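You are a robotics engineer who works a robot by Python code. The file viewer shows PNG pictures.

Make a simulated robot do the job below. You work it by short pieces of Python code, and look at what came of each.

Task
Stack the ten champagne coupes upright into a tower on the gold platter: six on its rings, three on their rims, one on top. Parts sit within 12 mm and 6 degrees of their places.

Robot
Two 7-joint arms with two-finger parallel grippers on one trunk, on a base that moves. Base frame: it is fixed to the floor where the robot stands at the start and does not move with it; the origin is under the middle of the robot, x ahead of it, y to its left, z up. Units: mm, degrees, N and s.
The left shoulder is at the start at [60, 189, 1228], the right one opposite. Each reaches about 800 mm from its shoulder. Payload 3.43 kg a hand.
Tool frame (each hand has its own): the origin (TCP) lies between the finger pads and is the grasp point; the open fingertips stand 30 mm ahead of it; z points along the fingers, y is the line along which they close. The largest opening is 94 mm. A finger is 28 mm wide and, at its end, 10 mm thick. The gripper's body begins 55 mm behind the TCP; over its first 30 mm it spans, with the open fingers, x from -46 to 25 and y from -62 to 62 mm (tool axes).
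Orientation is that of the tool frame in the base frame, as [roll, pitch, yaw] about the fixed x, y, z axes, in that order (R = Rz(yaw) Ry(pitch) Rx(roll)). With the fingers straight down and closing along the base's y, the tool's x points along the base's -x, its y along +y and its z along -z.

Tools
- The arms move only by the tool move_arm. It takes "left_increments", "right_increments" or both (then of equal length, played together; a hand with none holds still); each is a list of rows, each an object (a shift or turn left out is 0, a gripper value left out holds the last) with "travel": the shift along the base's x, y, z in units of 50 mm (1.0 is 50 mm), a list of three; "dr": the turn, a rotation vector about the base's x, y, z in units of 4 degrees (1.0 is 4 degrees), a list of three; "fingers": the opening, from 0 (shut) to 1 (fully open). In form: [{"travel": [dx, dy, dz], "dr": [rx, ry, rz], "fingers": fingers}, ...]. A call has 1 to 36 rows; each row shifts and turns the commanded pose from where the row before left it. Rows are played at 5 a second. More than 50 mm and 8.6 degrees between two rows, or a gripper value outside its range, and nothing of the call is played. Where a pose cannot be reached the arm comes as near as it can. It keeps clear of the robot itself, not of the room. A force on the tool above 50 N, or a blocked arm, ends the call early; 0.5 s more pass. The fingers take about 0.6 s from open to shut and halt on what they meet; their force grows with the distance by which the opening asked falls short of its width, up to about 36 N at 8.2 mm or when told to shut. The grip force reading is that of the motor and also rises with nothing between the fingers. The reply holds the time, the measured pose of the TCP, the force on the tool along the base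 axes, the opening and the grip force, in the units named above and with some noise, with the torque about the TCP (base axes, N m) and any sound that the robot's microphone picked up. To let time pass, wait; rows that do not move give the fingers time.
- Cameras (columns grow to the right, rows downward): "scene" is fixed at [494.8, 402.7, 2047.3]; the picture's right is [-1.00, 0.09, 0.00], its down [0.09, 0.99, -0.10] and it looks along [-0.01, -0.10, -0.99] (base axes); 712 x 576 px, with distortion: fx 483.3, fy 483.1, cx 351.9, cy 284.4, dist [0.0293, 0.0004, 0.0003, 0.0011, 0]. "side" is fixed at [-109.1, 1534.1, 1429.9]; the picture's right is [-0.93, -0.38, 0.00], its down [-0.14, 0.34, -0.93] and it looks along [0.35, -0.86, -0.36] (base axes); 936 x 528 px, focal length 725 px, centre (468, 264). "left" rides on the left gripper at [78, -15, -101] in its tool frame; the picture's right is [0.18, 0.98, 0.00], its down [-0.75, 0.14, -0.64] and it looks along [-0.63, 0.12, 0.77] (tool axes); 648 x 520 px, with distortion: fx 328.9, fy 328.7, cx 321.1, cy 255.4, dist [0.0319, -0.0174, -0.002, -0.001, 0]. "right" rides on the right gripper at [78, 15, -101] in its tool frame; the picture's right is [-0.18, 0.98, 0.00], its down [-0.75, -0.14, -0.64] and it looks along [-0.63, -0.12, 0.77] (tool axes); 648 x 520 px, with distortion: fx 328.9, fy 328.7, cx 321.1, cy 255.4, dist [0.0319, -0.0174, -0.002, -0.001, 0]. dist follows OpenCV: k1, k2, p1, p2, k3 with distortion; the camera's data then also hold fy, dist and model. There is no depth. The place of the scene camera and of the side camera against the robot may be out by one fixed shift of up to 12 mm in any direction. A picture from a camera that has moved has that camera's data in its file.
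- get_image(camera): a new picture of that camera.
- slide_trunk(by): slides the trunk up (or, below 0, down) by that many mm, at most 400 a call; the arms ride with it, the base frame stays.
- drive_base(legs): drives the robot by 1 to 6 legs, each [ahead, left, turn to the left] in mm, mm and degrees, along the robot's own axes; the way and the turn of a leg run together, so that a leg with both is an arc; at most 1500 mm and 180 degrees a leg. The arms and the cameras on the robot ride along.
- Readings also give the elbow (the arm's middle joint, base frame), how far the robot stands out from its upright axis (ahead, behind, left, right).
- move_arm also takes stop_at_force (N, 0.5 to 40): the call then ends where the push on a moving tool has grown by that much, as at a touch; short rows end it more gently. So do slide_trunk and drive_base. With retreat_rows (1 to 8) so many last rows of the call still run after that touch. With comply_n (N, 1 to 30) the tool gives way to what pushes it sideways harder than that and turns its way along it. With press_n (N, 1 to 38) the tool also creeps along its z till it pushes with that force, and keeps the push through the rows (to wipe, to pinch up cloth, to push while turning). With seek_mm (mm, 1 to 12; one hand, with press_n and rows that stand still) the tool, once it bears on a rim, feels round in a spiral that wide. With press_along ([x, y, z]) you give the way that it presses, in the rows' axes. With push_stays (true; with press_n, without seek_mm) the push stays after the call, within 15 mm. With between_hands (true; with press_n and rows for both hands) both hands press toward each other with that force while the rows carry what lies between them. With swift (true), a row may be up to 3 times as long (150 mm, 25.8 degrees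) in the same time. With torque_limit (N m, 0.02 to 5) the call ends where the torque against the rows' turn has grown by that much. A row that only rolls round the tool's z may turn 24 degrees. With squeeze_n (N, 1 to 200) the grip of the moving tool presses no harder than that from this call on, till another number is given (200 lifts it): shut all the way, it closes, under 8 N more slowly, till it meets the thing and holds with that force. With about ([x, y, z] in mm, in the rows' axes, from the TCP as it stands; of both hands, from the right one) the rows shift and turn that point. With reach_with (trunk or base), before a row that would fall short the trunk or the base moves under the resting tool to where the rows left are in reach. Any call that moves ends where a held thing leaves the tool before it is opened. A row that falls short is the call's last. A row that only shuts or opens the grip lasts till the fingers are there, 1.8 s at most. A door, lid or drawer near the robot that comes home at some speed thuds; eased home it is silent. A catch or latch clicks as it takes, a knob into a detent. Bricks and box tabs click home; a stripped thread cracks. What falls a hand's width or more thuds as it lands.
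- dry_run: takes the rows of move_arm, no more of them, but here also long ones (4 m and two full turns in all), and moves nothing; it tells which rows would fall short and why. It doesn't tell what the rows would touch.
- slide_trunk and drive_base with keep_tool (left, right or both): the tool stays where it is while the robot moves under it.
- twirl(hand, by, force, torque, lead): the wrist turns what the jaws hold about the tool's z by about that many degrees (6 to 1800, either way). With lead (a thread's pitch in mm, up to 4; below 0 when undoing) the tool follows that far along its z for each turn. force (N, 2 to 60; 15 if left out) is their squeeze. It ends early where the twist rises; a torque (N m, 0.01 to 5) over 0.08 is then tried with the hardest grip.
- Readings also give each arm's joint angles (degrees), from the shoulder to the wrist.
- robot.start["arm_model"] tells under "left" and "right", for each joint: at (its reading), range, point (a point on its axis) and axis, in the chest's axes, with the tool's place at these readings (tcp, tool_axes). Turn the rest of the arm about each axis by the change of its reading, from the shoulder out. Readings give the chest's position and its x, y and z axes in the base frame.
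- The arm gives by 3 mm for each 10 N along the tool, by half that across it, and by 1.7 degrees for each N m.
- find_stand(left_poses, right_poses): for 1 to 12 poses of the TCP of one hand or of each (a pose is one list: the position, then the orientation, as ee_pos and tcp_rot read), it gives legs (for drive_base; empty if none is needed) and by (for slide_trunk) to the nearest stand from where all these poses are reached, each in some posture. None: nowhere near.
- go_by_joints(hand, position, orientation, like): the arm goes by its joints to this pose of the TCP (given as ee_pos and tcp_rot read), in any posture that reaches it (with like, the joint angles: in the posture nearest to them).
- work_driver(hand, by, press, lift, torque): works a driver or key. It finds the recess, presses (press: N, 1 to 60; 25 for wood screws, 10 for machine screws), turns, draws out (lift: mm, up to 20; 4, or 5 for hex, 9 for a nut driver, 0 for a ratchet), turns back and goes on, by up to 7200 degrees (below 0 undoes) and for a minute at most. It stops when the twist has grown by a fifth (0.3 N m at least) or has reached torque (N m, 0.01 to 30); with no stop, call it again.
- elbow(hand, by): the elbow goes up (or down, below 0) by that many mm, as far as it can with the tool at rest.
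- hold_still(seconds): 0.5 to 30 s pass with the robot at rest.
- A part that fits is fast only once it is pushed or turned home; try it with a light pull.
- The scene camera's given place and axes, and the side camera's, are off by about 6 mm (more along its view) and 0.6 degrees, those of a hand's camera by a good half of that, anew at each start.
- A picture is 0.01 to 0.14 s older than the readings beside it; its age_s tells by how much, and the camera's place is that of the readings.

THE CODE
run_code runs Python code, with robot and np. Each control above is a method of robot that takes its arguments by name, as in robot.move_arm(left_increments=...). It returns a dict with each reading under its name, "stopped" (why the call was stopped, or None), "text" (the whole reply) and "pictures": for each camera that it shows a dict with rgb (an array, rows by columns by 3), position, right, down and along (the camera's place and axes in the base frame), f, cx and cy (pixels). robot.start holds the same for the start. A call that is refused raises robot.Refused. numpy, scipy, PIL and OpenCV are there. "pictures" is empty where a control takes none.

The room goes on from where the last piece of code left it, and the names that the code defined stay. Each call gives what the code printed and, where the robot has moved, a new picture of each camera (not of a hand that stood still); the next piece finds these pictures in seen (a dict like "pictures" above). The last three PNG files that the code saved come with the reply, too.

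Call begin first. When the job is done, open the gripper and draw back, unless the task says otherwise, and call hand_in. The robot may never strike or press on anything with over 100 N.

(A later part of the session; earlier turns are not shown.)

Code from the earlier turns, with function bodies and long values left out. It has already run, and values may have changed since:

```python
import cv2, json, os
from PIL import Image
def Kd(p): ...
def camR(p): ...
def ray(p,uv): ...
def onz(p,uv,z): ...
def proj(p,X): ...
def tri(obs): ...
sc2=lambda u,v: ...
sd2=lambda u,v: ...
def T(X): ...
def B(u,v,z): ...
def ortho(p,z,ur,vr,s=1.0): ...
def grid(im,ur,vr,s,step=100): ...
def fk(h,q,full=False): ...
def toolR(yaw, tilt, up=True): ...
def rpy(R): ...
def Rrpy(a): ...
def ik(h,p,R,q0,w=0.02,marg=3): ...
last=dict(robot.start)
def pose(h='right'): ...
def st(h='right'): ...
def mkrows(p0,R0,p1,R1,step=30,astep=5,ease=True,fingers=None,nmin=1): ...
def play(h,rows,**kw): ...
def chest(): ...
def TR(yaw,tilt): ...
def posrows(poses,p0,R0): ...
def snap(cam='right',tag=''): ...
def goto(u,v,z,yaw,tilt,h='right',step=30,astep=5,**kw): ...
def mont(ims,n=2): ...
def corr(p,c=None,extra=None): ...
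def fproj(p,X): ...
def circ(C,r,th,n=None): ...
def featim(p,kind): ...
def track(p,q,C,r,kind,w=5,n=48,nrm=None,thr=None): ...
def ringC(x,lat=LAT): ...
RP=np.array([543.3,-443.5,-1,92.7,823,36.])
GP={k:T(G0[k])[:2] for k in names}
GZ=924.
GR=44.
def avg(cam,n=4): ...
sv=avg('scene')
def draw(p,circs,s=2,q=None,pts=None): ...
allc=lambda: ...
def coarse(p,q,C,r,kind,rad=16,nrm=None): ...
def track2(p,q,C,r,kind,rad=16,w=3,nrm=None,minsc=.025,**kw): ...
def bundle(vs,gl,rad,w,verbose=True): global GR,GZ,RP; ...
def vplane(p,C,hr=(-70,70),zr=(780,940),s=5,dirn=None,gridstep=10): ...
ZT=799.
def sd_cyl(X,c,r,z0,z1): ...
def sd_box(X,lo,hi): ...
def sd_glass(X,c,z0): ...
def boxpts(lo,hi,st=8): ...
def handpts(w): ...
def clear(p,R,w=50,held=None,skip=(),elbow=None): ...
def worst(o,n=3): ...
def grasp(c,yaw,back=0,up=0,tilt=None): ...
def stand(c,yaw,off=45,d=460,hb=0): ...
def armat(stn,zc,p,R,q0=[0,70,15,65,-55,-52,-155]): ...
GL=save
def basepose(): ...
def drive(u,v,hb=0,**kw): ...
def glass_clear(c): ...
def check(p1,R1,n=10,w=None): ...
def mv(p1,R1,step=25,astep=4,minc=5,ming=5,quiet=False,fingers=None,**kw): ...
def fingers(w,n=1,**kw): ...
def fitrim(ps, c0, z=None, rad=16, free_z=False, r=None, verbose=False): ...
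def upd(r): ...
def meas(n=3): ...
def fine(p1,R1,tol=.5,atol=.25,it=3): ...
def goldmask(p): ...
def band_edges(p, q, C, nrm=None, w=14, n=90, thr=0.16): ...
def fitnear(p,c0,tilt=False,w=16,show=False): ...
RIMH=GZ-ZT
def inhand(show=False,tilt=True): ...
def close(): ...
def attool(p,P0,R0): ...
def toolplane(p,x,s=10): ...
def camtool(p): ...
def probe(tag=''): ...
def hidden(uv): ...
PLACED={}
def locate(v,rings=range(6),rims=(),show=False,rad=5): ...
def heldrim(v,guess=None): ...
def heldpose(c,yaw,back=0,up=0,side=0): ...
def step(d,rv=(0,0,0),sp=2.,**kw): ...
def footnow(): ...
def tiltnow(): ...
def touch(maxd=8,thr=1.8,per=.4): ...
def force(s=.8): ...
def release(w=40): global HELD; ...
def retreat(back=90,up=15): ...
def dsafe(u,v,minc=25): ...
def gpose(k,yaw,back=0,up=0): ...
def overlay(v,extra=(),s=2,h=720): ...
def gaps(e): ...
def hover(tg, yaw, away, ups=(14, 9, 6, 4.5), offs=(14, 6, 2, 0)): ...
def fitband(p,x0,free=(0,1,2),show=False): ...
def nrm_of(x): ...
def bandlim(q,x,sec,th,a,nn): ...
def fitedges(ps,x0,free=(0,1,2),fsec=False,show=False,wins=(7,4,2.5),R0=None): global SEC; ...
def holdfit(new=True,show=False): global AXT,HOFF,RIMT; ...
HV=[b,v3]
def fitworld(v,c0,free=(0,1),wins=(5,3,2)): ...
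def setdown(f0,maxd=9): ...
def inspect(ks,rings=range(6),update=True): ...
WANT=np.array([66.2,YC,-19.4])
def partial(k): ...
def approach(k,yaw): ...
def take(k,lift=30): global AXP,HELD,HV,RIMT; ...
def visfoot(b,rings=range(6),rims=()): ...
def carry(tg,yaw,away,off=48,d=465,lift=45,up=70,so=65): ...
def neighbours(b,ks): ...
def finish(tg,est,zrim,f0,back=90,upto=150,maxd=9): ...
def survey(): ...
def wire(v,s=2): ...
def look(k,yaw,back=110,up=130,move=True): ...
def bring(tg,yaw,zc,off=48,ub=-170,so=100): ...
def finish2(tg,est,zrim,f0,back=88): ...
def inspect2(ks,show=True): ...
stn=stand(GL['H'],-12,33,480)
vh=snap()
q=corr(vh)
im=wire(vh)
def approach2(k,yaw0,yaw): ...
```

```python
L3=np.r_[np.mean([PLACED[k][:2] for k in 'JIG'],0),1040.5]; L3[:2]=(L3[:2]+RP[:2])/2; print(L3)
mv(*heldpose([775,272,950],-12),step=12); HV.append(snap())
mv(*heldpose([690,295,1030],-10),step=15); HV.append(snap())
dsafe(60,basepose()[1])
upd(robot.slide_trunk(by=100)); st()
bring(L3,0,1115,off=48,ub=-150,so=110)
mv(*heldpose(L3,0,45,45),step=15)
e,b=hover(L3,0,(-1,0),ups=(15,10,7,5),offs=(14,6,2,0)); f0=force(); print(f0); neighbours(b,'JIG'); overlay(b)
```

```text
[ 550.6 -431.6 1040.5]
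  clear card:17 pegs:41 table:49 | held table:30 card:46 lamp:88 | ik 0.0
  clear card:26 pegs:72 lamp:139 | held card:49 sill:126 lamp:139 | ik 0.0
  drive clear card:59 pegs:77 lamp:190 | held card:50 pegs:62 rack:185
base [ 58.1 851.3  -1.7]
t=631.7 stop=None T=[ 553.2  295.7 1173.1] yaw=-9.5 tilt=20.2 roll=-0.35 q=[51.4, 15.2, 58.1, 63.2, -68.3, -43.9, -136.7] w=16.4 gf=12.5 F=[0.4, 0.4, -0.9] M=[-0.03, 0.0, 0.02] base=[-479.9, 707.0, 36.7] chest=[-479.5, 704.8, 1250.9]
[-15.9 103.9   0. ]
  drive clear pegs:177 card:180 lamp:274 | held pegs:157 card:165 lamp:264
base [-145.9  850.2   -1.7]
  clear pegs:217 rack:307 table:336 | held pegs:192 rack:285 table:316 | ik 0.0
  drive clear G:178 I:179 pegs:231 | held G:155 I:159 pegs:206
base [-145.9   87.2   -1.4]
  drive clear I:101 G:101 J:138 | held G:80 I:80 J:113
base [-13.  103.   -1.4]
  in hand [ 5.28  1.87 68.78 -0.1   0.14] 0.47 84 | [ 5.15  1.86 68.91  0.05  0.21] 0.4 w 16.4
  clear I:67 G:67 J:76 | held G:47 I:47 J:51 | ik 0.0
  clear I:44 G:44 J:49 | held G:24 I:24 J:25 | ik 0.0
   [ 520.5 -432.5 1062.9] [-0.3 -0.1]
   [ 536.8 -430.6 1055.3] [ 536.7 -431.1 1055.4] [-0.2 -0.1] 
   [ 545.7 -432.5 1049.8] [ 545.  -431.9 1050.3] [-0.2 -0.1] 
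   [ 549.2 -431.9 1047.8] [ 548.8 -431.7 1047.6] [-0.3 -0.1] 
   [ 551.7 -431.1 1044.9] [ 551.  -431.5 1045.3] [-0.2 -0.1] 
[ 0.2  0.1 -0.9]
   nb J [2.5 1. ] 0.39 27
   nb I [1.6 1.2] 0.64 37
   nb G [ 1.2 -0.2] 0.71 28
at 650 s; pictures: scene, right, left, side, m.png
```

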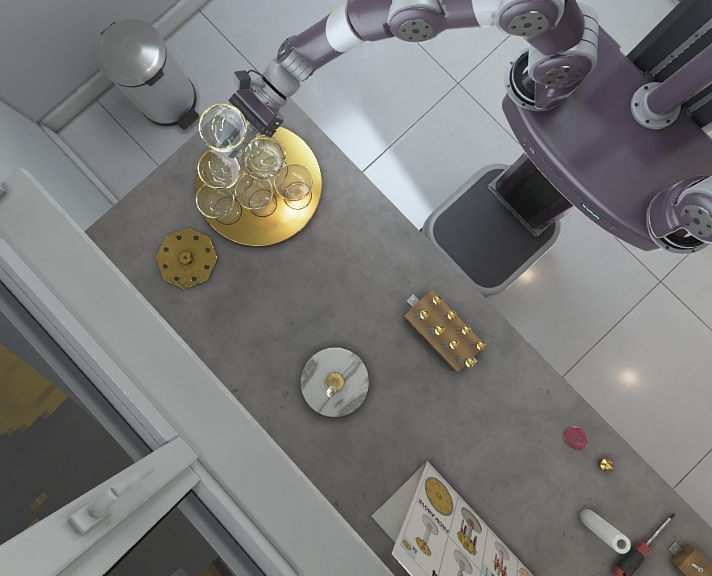

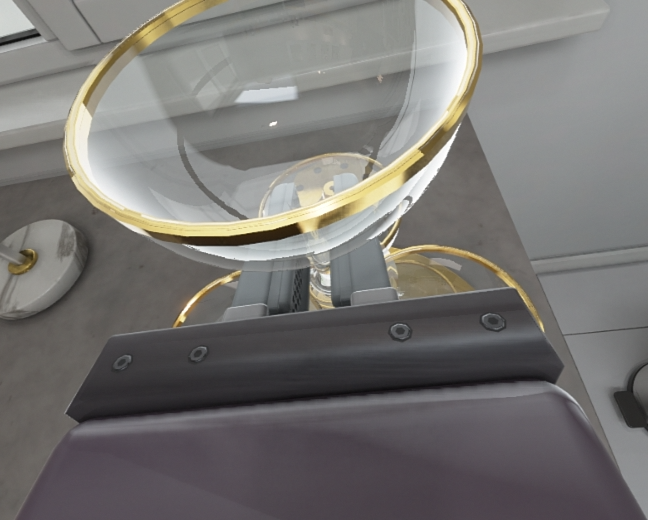

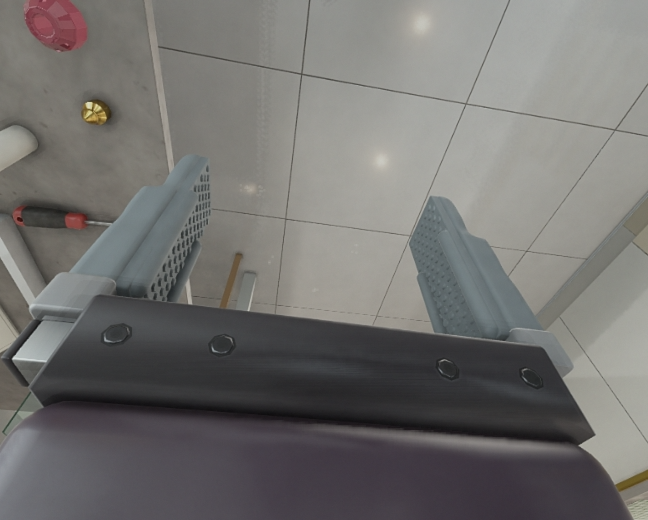

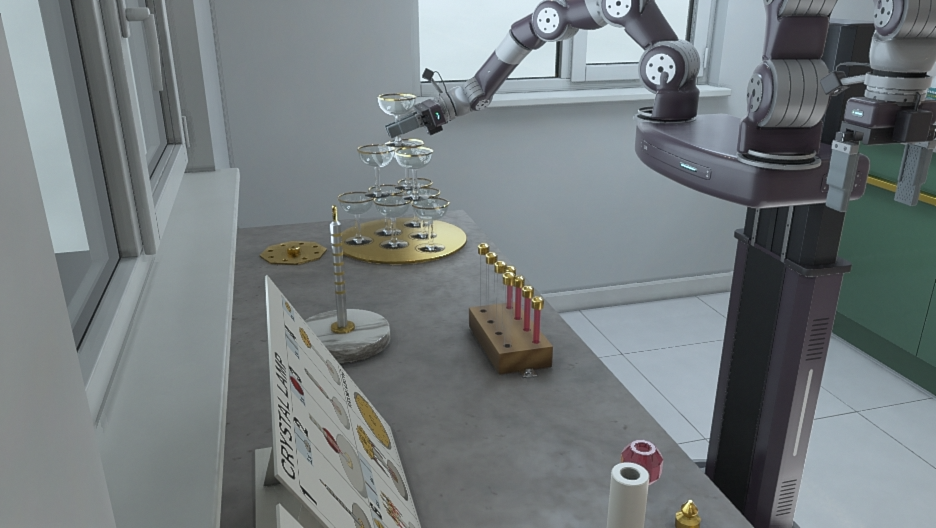

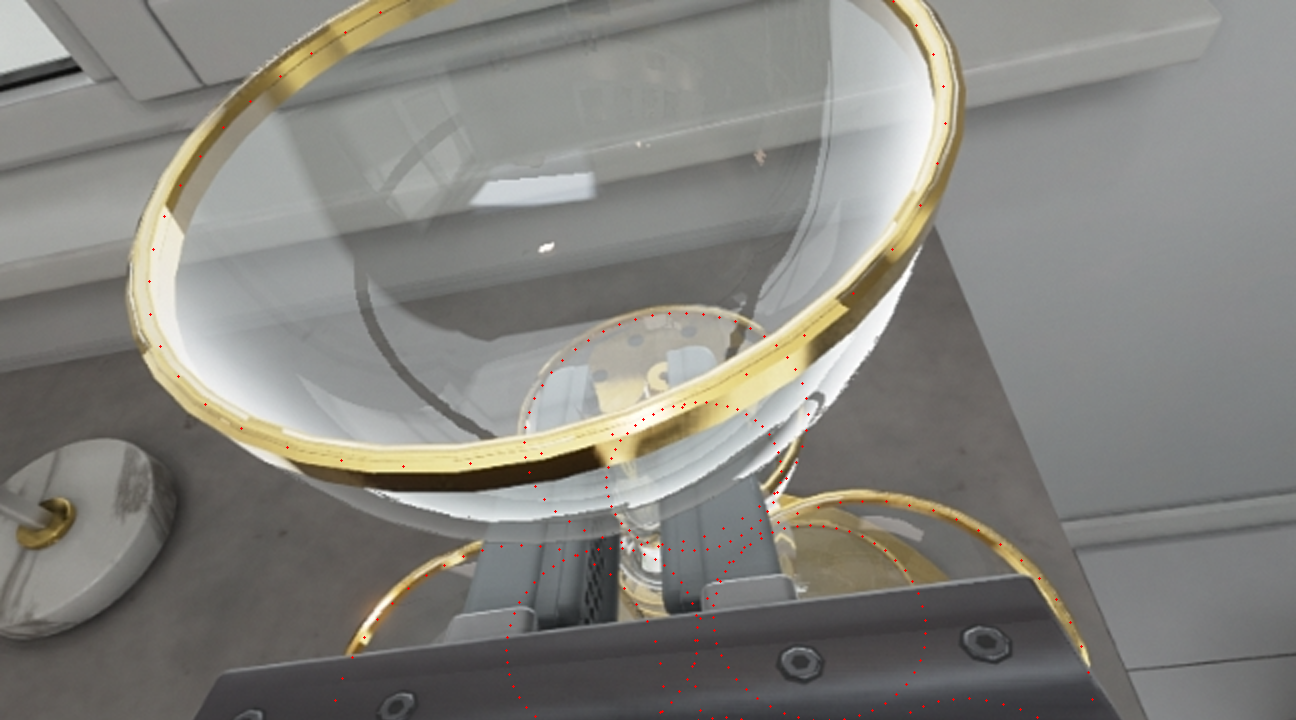

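```python
Z3=1153.8
finish2(L3,e,Z3,f0,back=95)
mv(*grasp(L3,0,190,90)); v=inspect2('GIJH')
```

```text
touch: stopped in row 22 (right hand): the force on the tool changed by as much as was asked; the commanded pose now lies on the row's line, as far along as the tool got dz -3.8 F [-0.3, -0.3, 0.7]
  force [ 0.2  0.1 -0.9] -> [-0.4 -0.3  0.1] foot [ 550.7 -432.  1040.3] [-0.3 -0.1]
t=658.5 stop=None T=[ 544.5 -433.3 1084.8] yaw=0.0 tilt=19.5 roll=0.07 q=[46.8, 39.8, 52.2, 46.6, -70.5, -48.3, -138.6] w=40.1 gf=0.0 F=[0.2, -0.1, -0.5] M=[0.0, -0.02, 0.0] base=[-74.9, 71.2, 36.8] chest=[-73.9, 72.8, 1251.7]
  clear H:11 G:21 I:21 | held  | ik 0.0
  clear I:41 G:41 H:41 | held  | ik 0.0
  locate [ 0.58  0.08 -0.13 -0.    0.06  0.01] 0:0.10(22) 1:0.16(35) 3:0.05(21) 4:0.07(14)
   G off target [-1.3  1.5] 0.55 107 | free z [-1.9  1.5  0.6] 0.62
   I off target [0.2 0.1] 0.41 121 | free z [ 0.2  0.  -0. ] 0.39
   J off target [-0.2  1.3] 0.59 93 | free z [ 0.5  1.4 -0.5] 0.57
   H off target [-1.9  0.1] 0.58 140 | free z [ 1.3  0.2 -1.8] 0.37
at 665 s; pictures: scene, right, side, m.png
```

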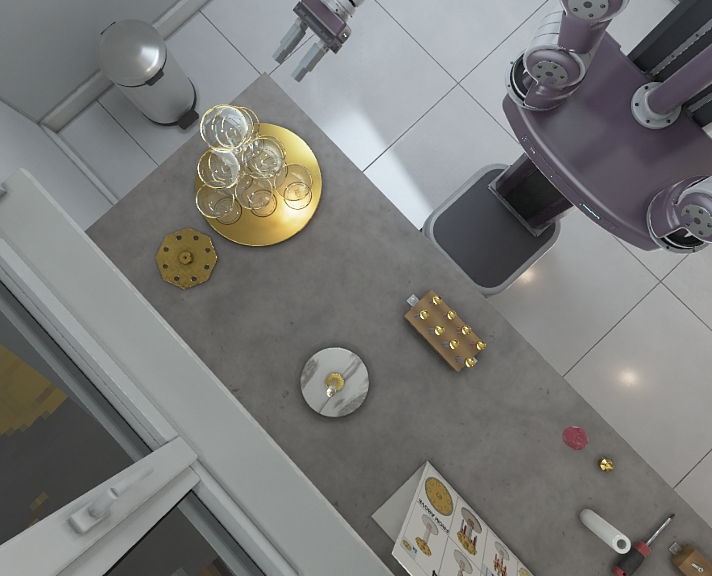

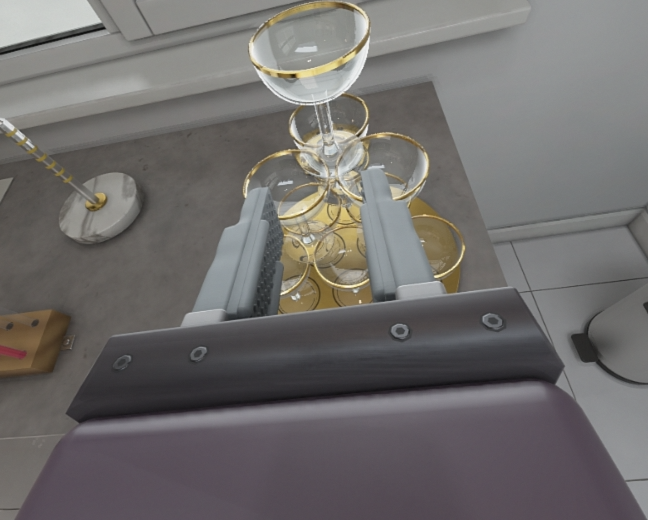

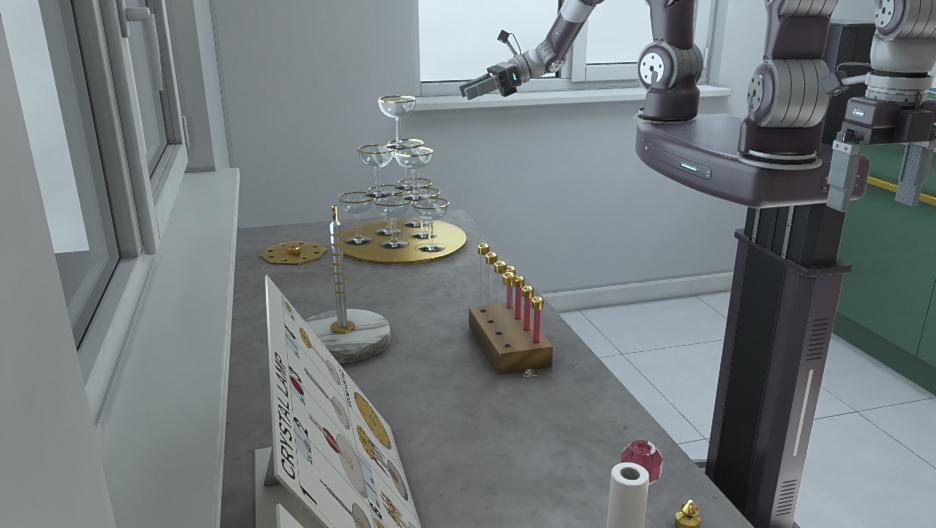

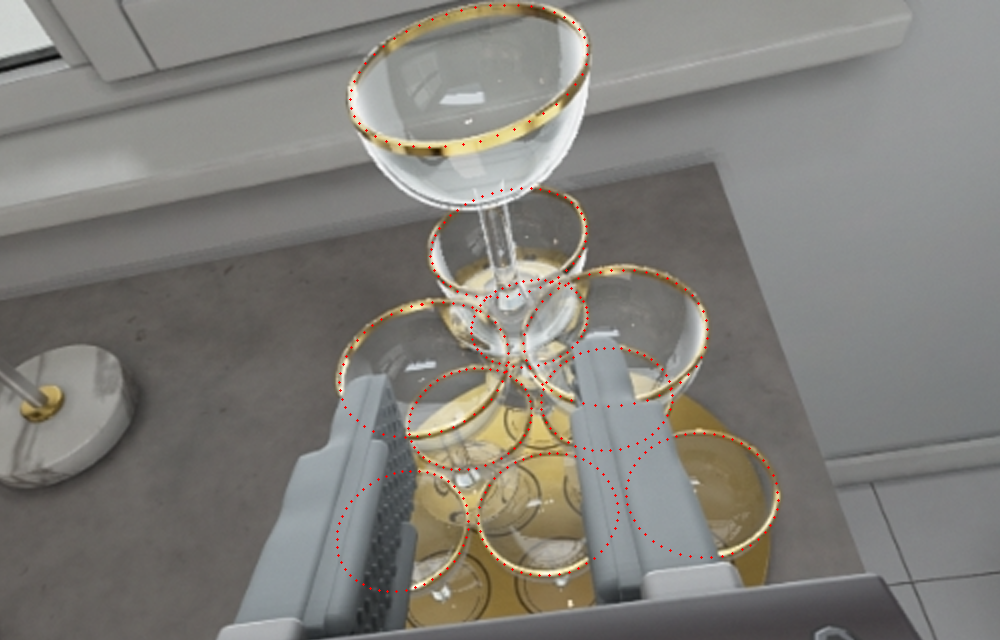

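```python
PLACED['H'][2]=1152.8; GL['H']=PLACED['H']-[0,0,RIMH]
dsafe(-140,basepose()[1]); upd(robot.move_arm(right_increments=[{'fingers':1.0}]*3,squeeze_n=200))
upd(robot.hold_still(seconds=8)); print([l for l in last['text'].split('\n') if 'grip_width' in l or 'sound' in l.lower()])
vf=avg('right',2); locate(vf)
N1=T(ringC(RP)); NOM={'A':N1[0],'C':N1[1],'B':N1[2],'F':N1[3],'E':N1[4],'D':N1[5],'J':N1[[0,1,2]].mean(0),'I':N1[[2,4,5]].mean(0),'G':N1[[1,3,4]].mean(0),'H':N1.mean(0)}
for k in 'ABCDEFJIGH':
    x,e_,n=fitworld(vf,PLACED[k]); t=fitworld(vf,PLACED[k],(0,1,3,4))[0] if n>70 else None
    print(k,'stored off nominal',PLACED[k][:2]-NOM[k][:2],'| now',None if x is None else x[:2]-NOM[k][:2],n,'tilt',None if t is None else t[3:])
df=avg('side',3); sf=avg('scene',3); cs=[(B(*PLACED[k]),GR) for k in PLACED]
a=draw(df,cs,5)[400:1360,1600:2400]; c=draw(vf,cs,3,q=corr(vf,extra=vf['ex']))[:960,600:1400]
Image.fromarray(np.hstack([a,c])).save('m.png')
Image.fromarray(np.clip(np.abs(sf['rgb'].astype(int)-sv['rgb'])*3,0,255).astype(np.uint8)).save('m2.png')
```

```text
drive clear H:117 I:145 G:147 | held 
base [-141.5  100.9   -1.4]
['left_grip_width: 94.1', 'right_grip_width: 94.0']
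  locate [ 0.29  0.03  0.08 -0.    0.03  0.03] 0:0.34(32) 1:0.25(43) 2:0.15(39) 3:0.09(47) 4:0.07(46) 5:0.06(39)
A stored off nominal [ 1.6 -0. ] | now [ 0.3 -3. ] 21 tilt None
B stored off nominal [ 0.6 -1. ] | now [-0.8 -1.3] 34 tilt None
C stored off nominal [0.9 0.9] | now [9.3 3.8] 38 tilt None
D stored off nominal [-2.3 -1.4] | now [-2.7 -1.2] 57 tilt None
E stored off nominal [-2.4 -0.3] | now [-3.3 -0.1] 38 tilt None
F stored off nominal [-1.5  1.3] | now [-2.6  2.1] 85 tilt [-1.6  2.8]
J stored off nominal [0.3 0.6] | now [0.4 0.7] 99 tilt [0.2 0.1]
I stored off nominal [-0.9 -1. ] | now [-1.  -0.8] 129 tilt [0.4 0.4]
G stored off nominal [-2.   2.1] | now [-2.4  2.5] 104 tilt [ 0.8 -0.5]
H stored off nominal [-0.9  0.4] | now None 0 tilt None
at 676 s; pictures: scene, right, left, side, m.png, m2.png
```

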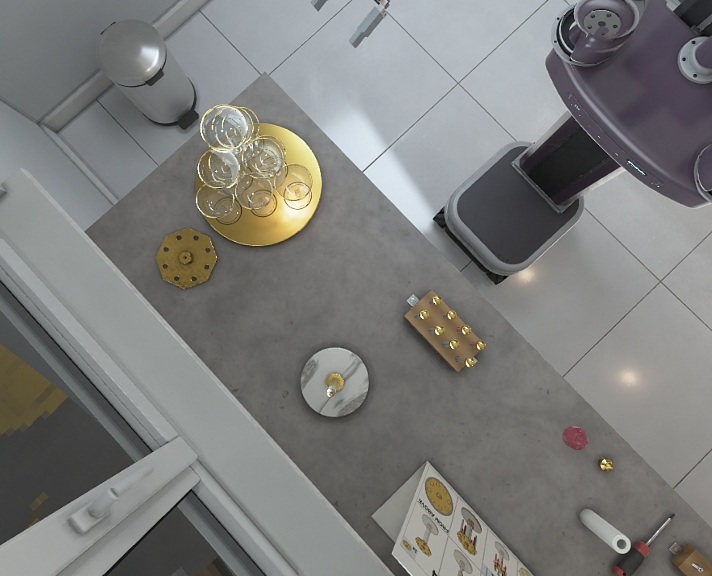

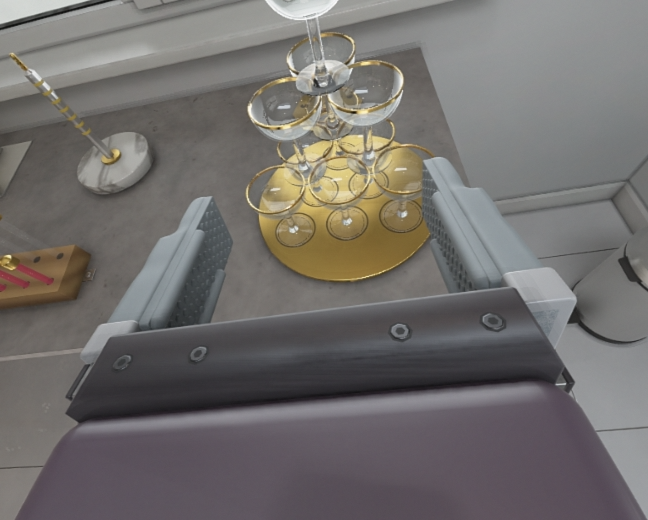

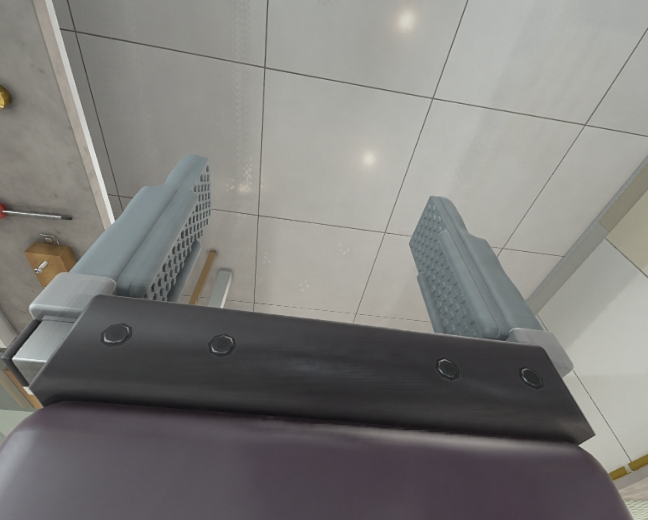

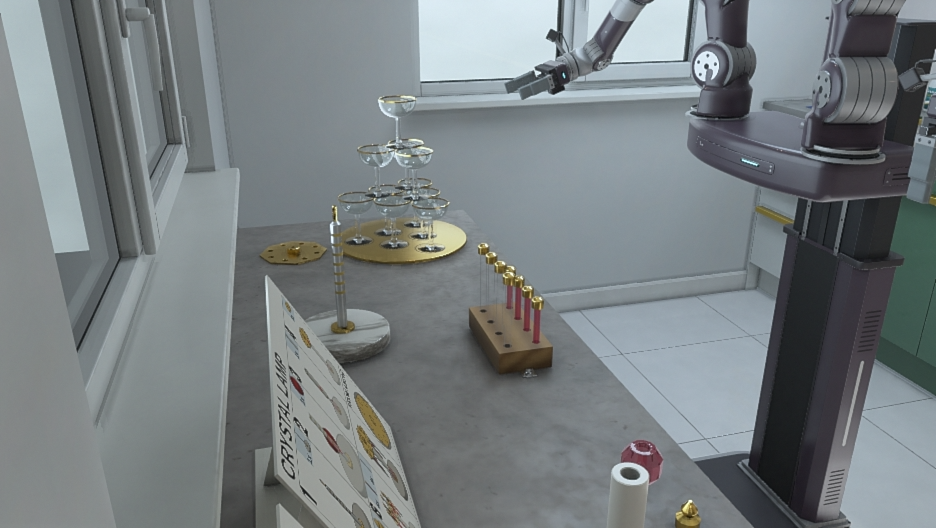

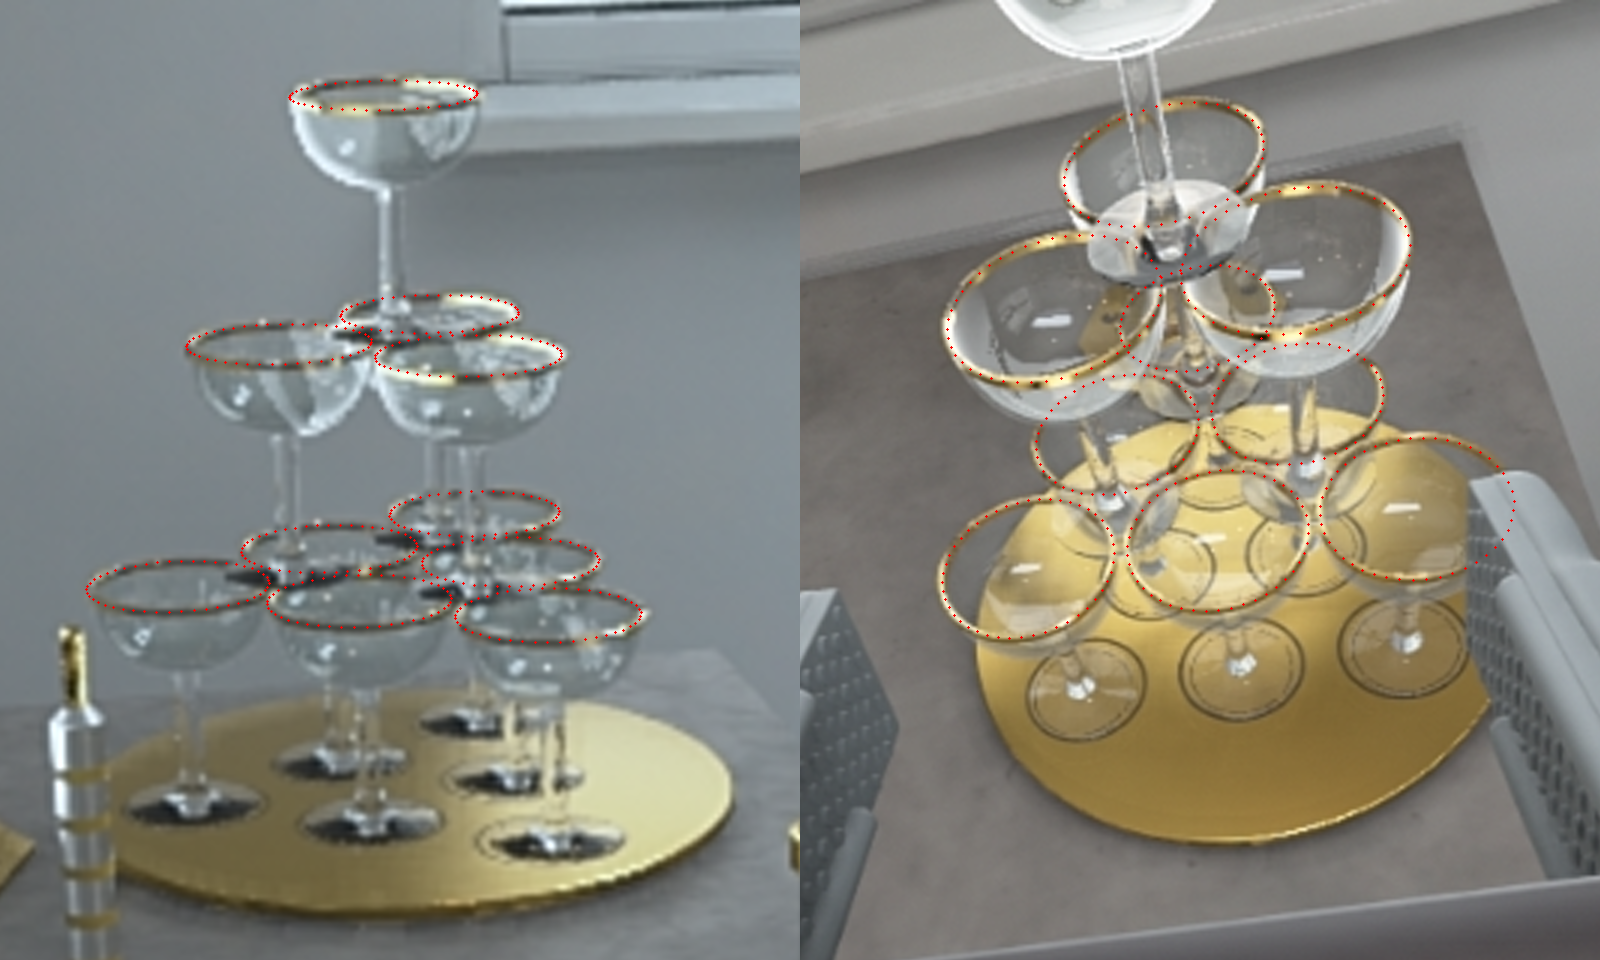

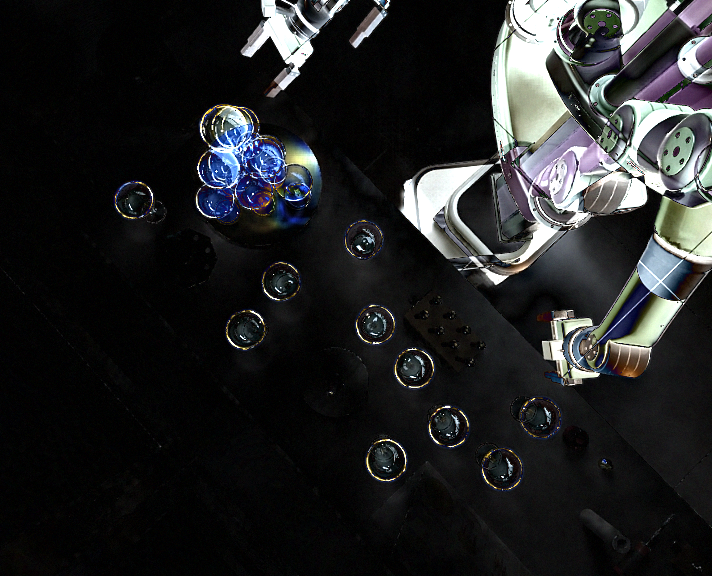

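Request:
hand_in()

```text
Handed in.
```

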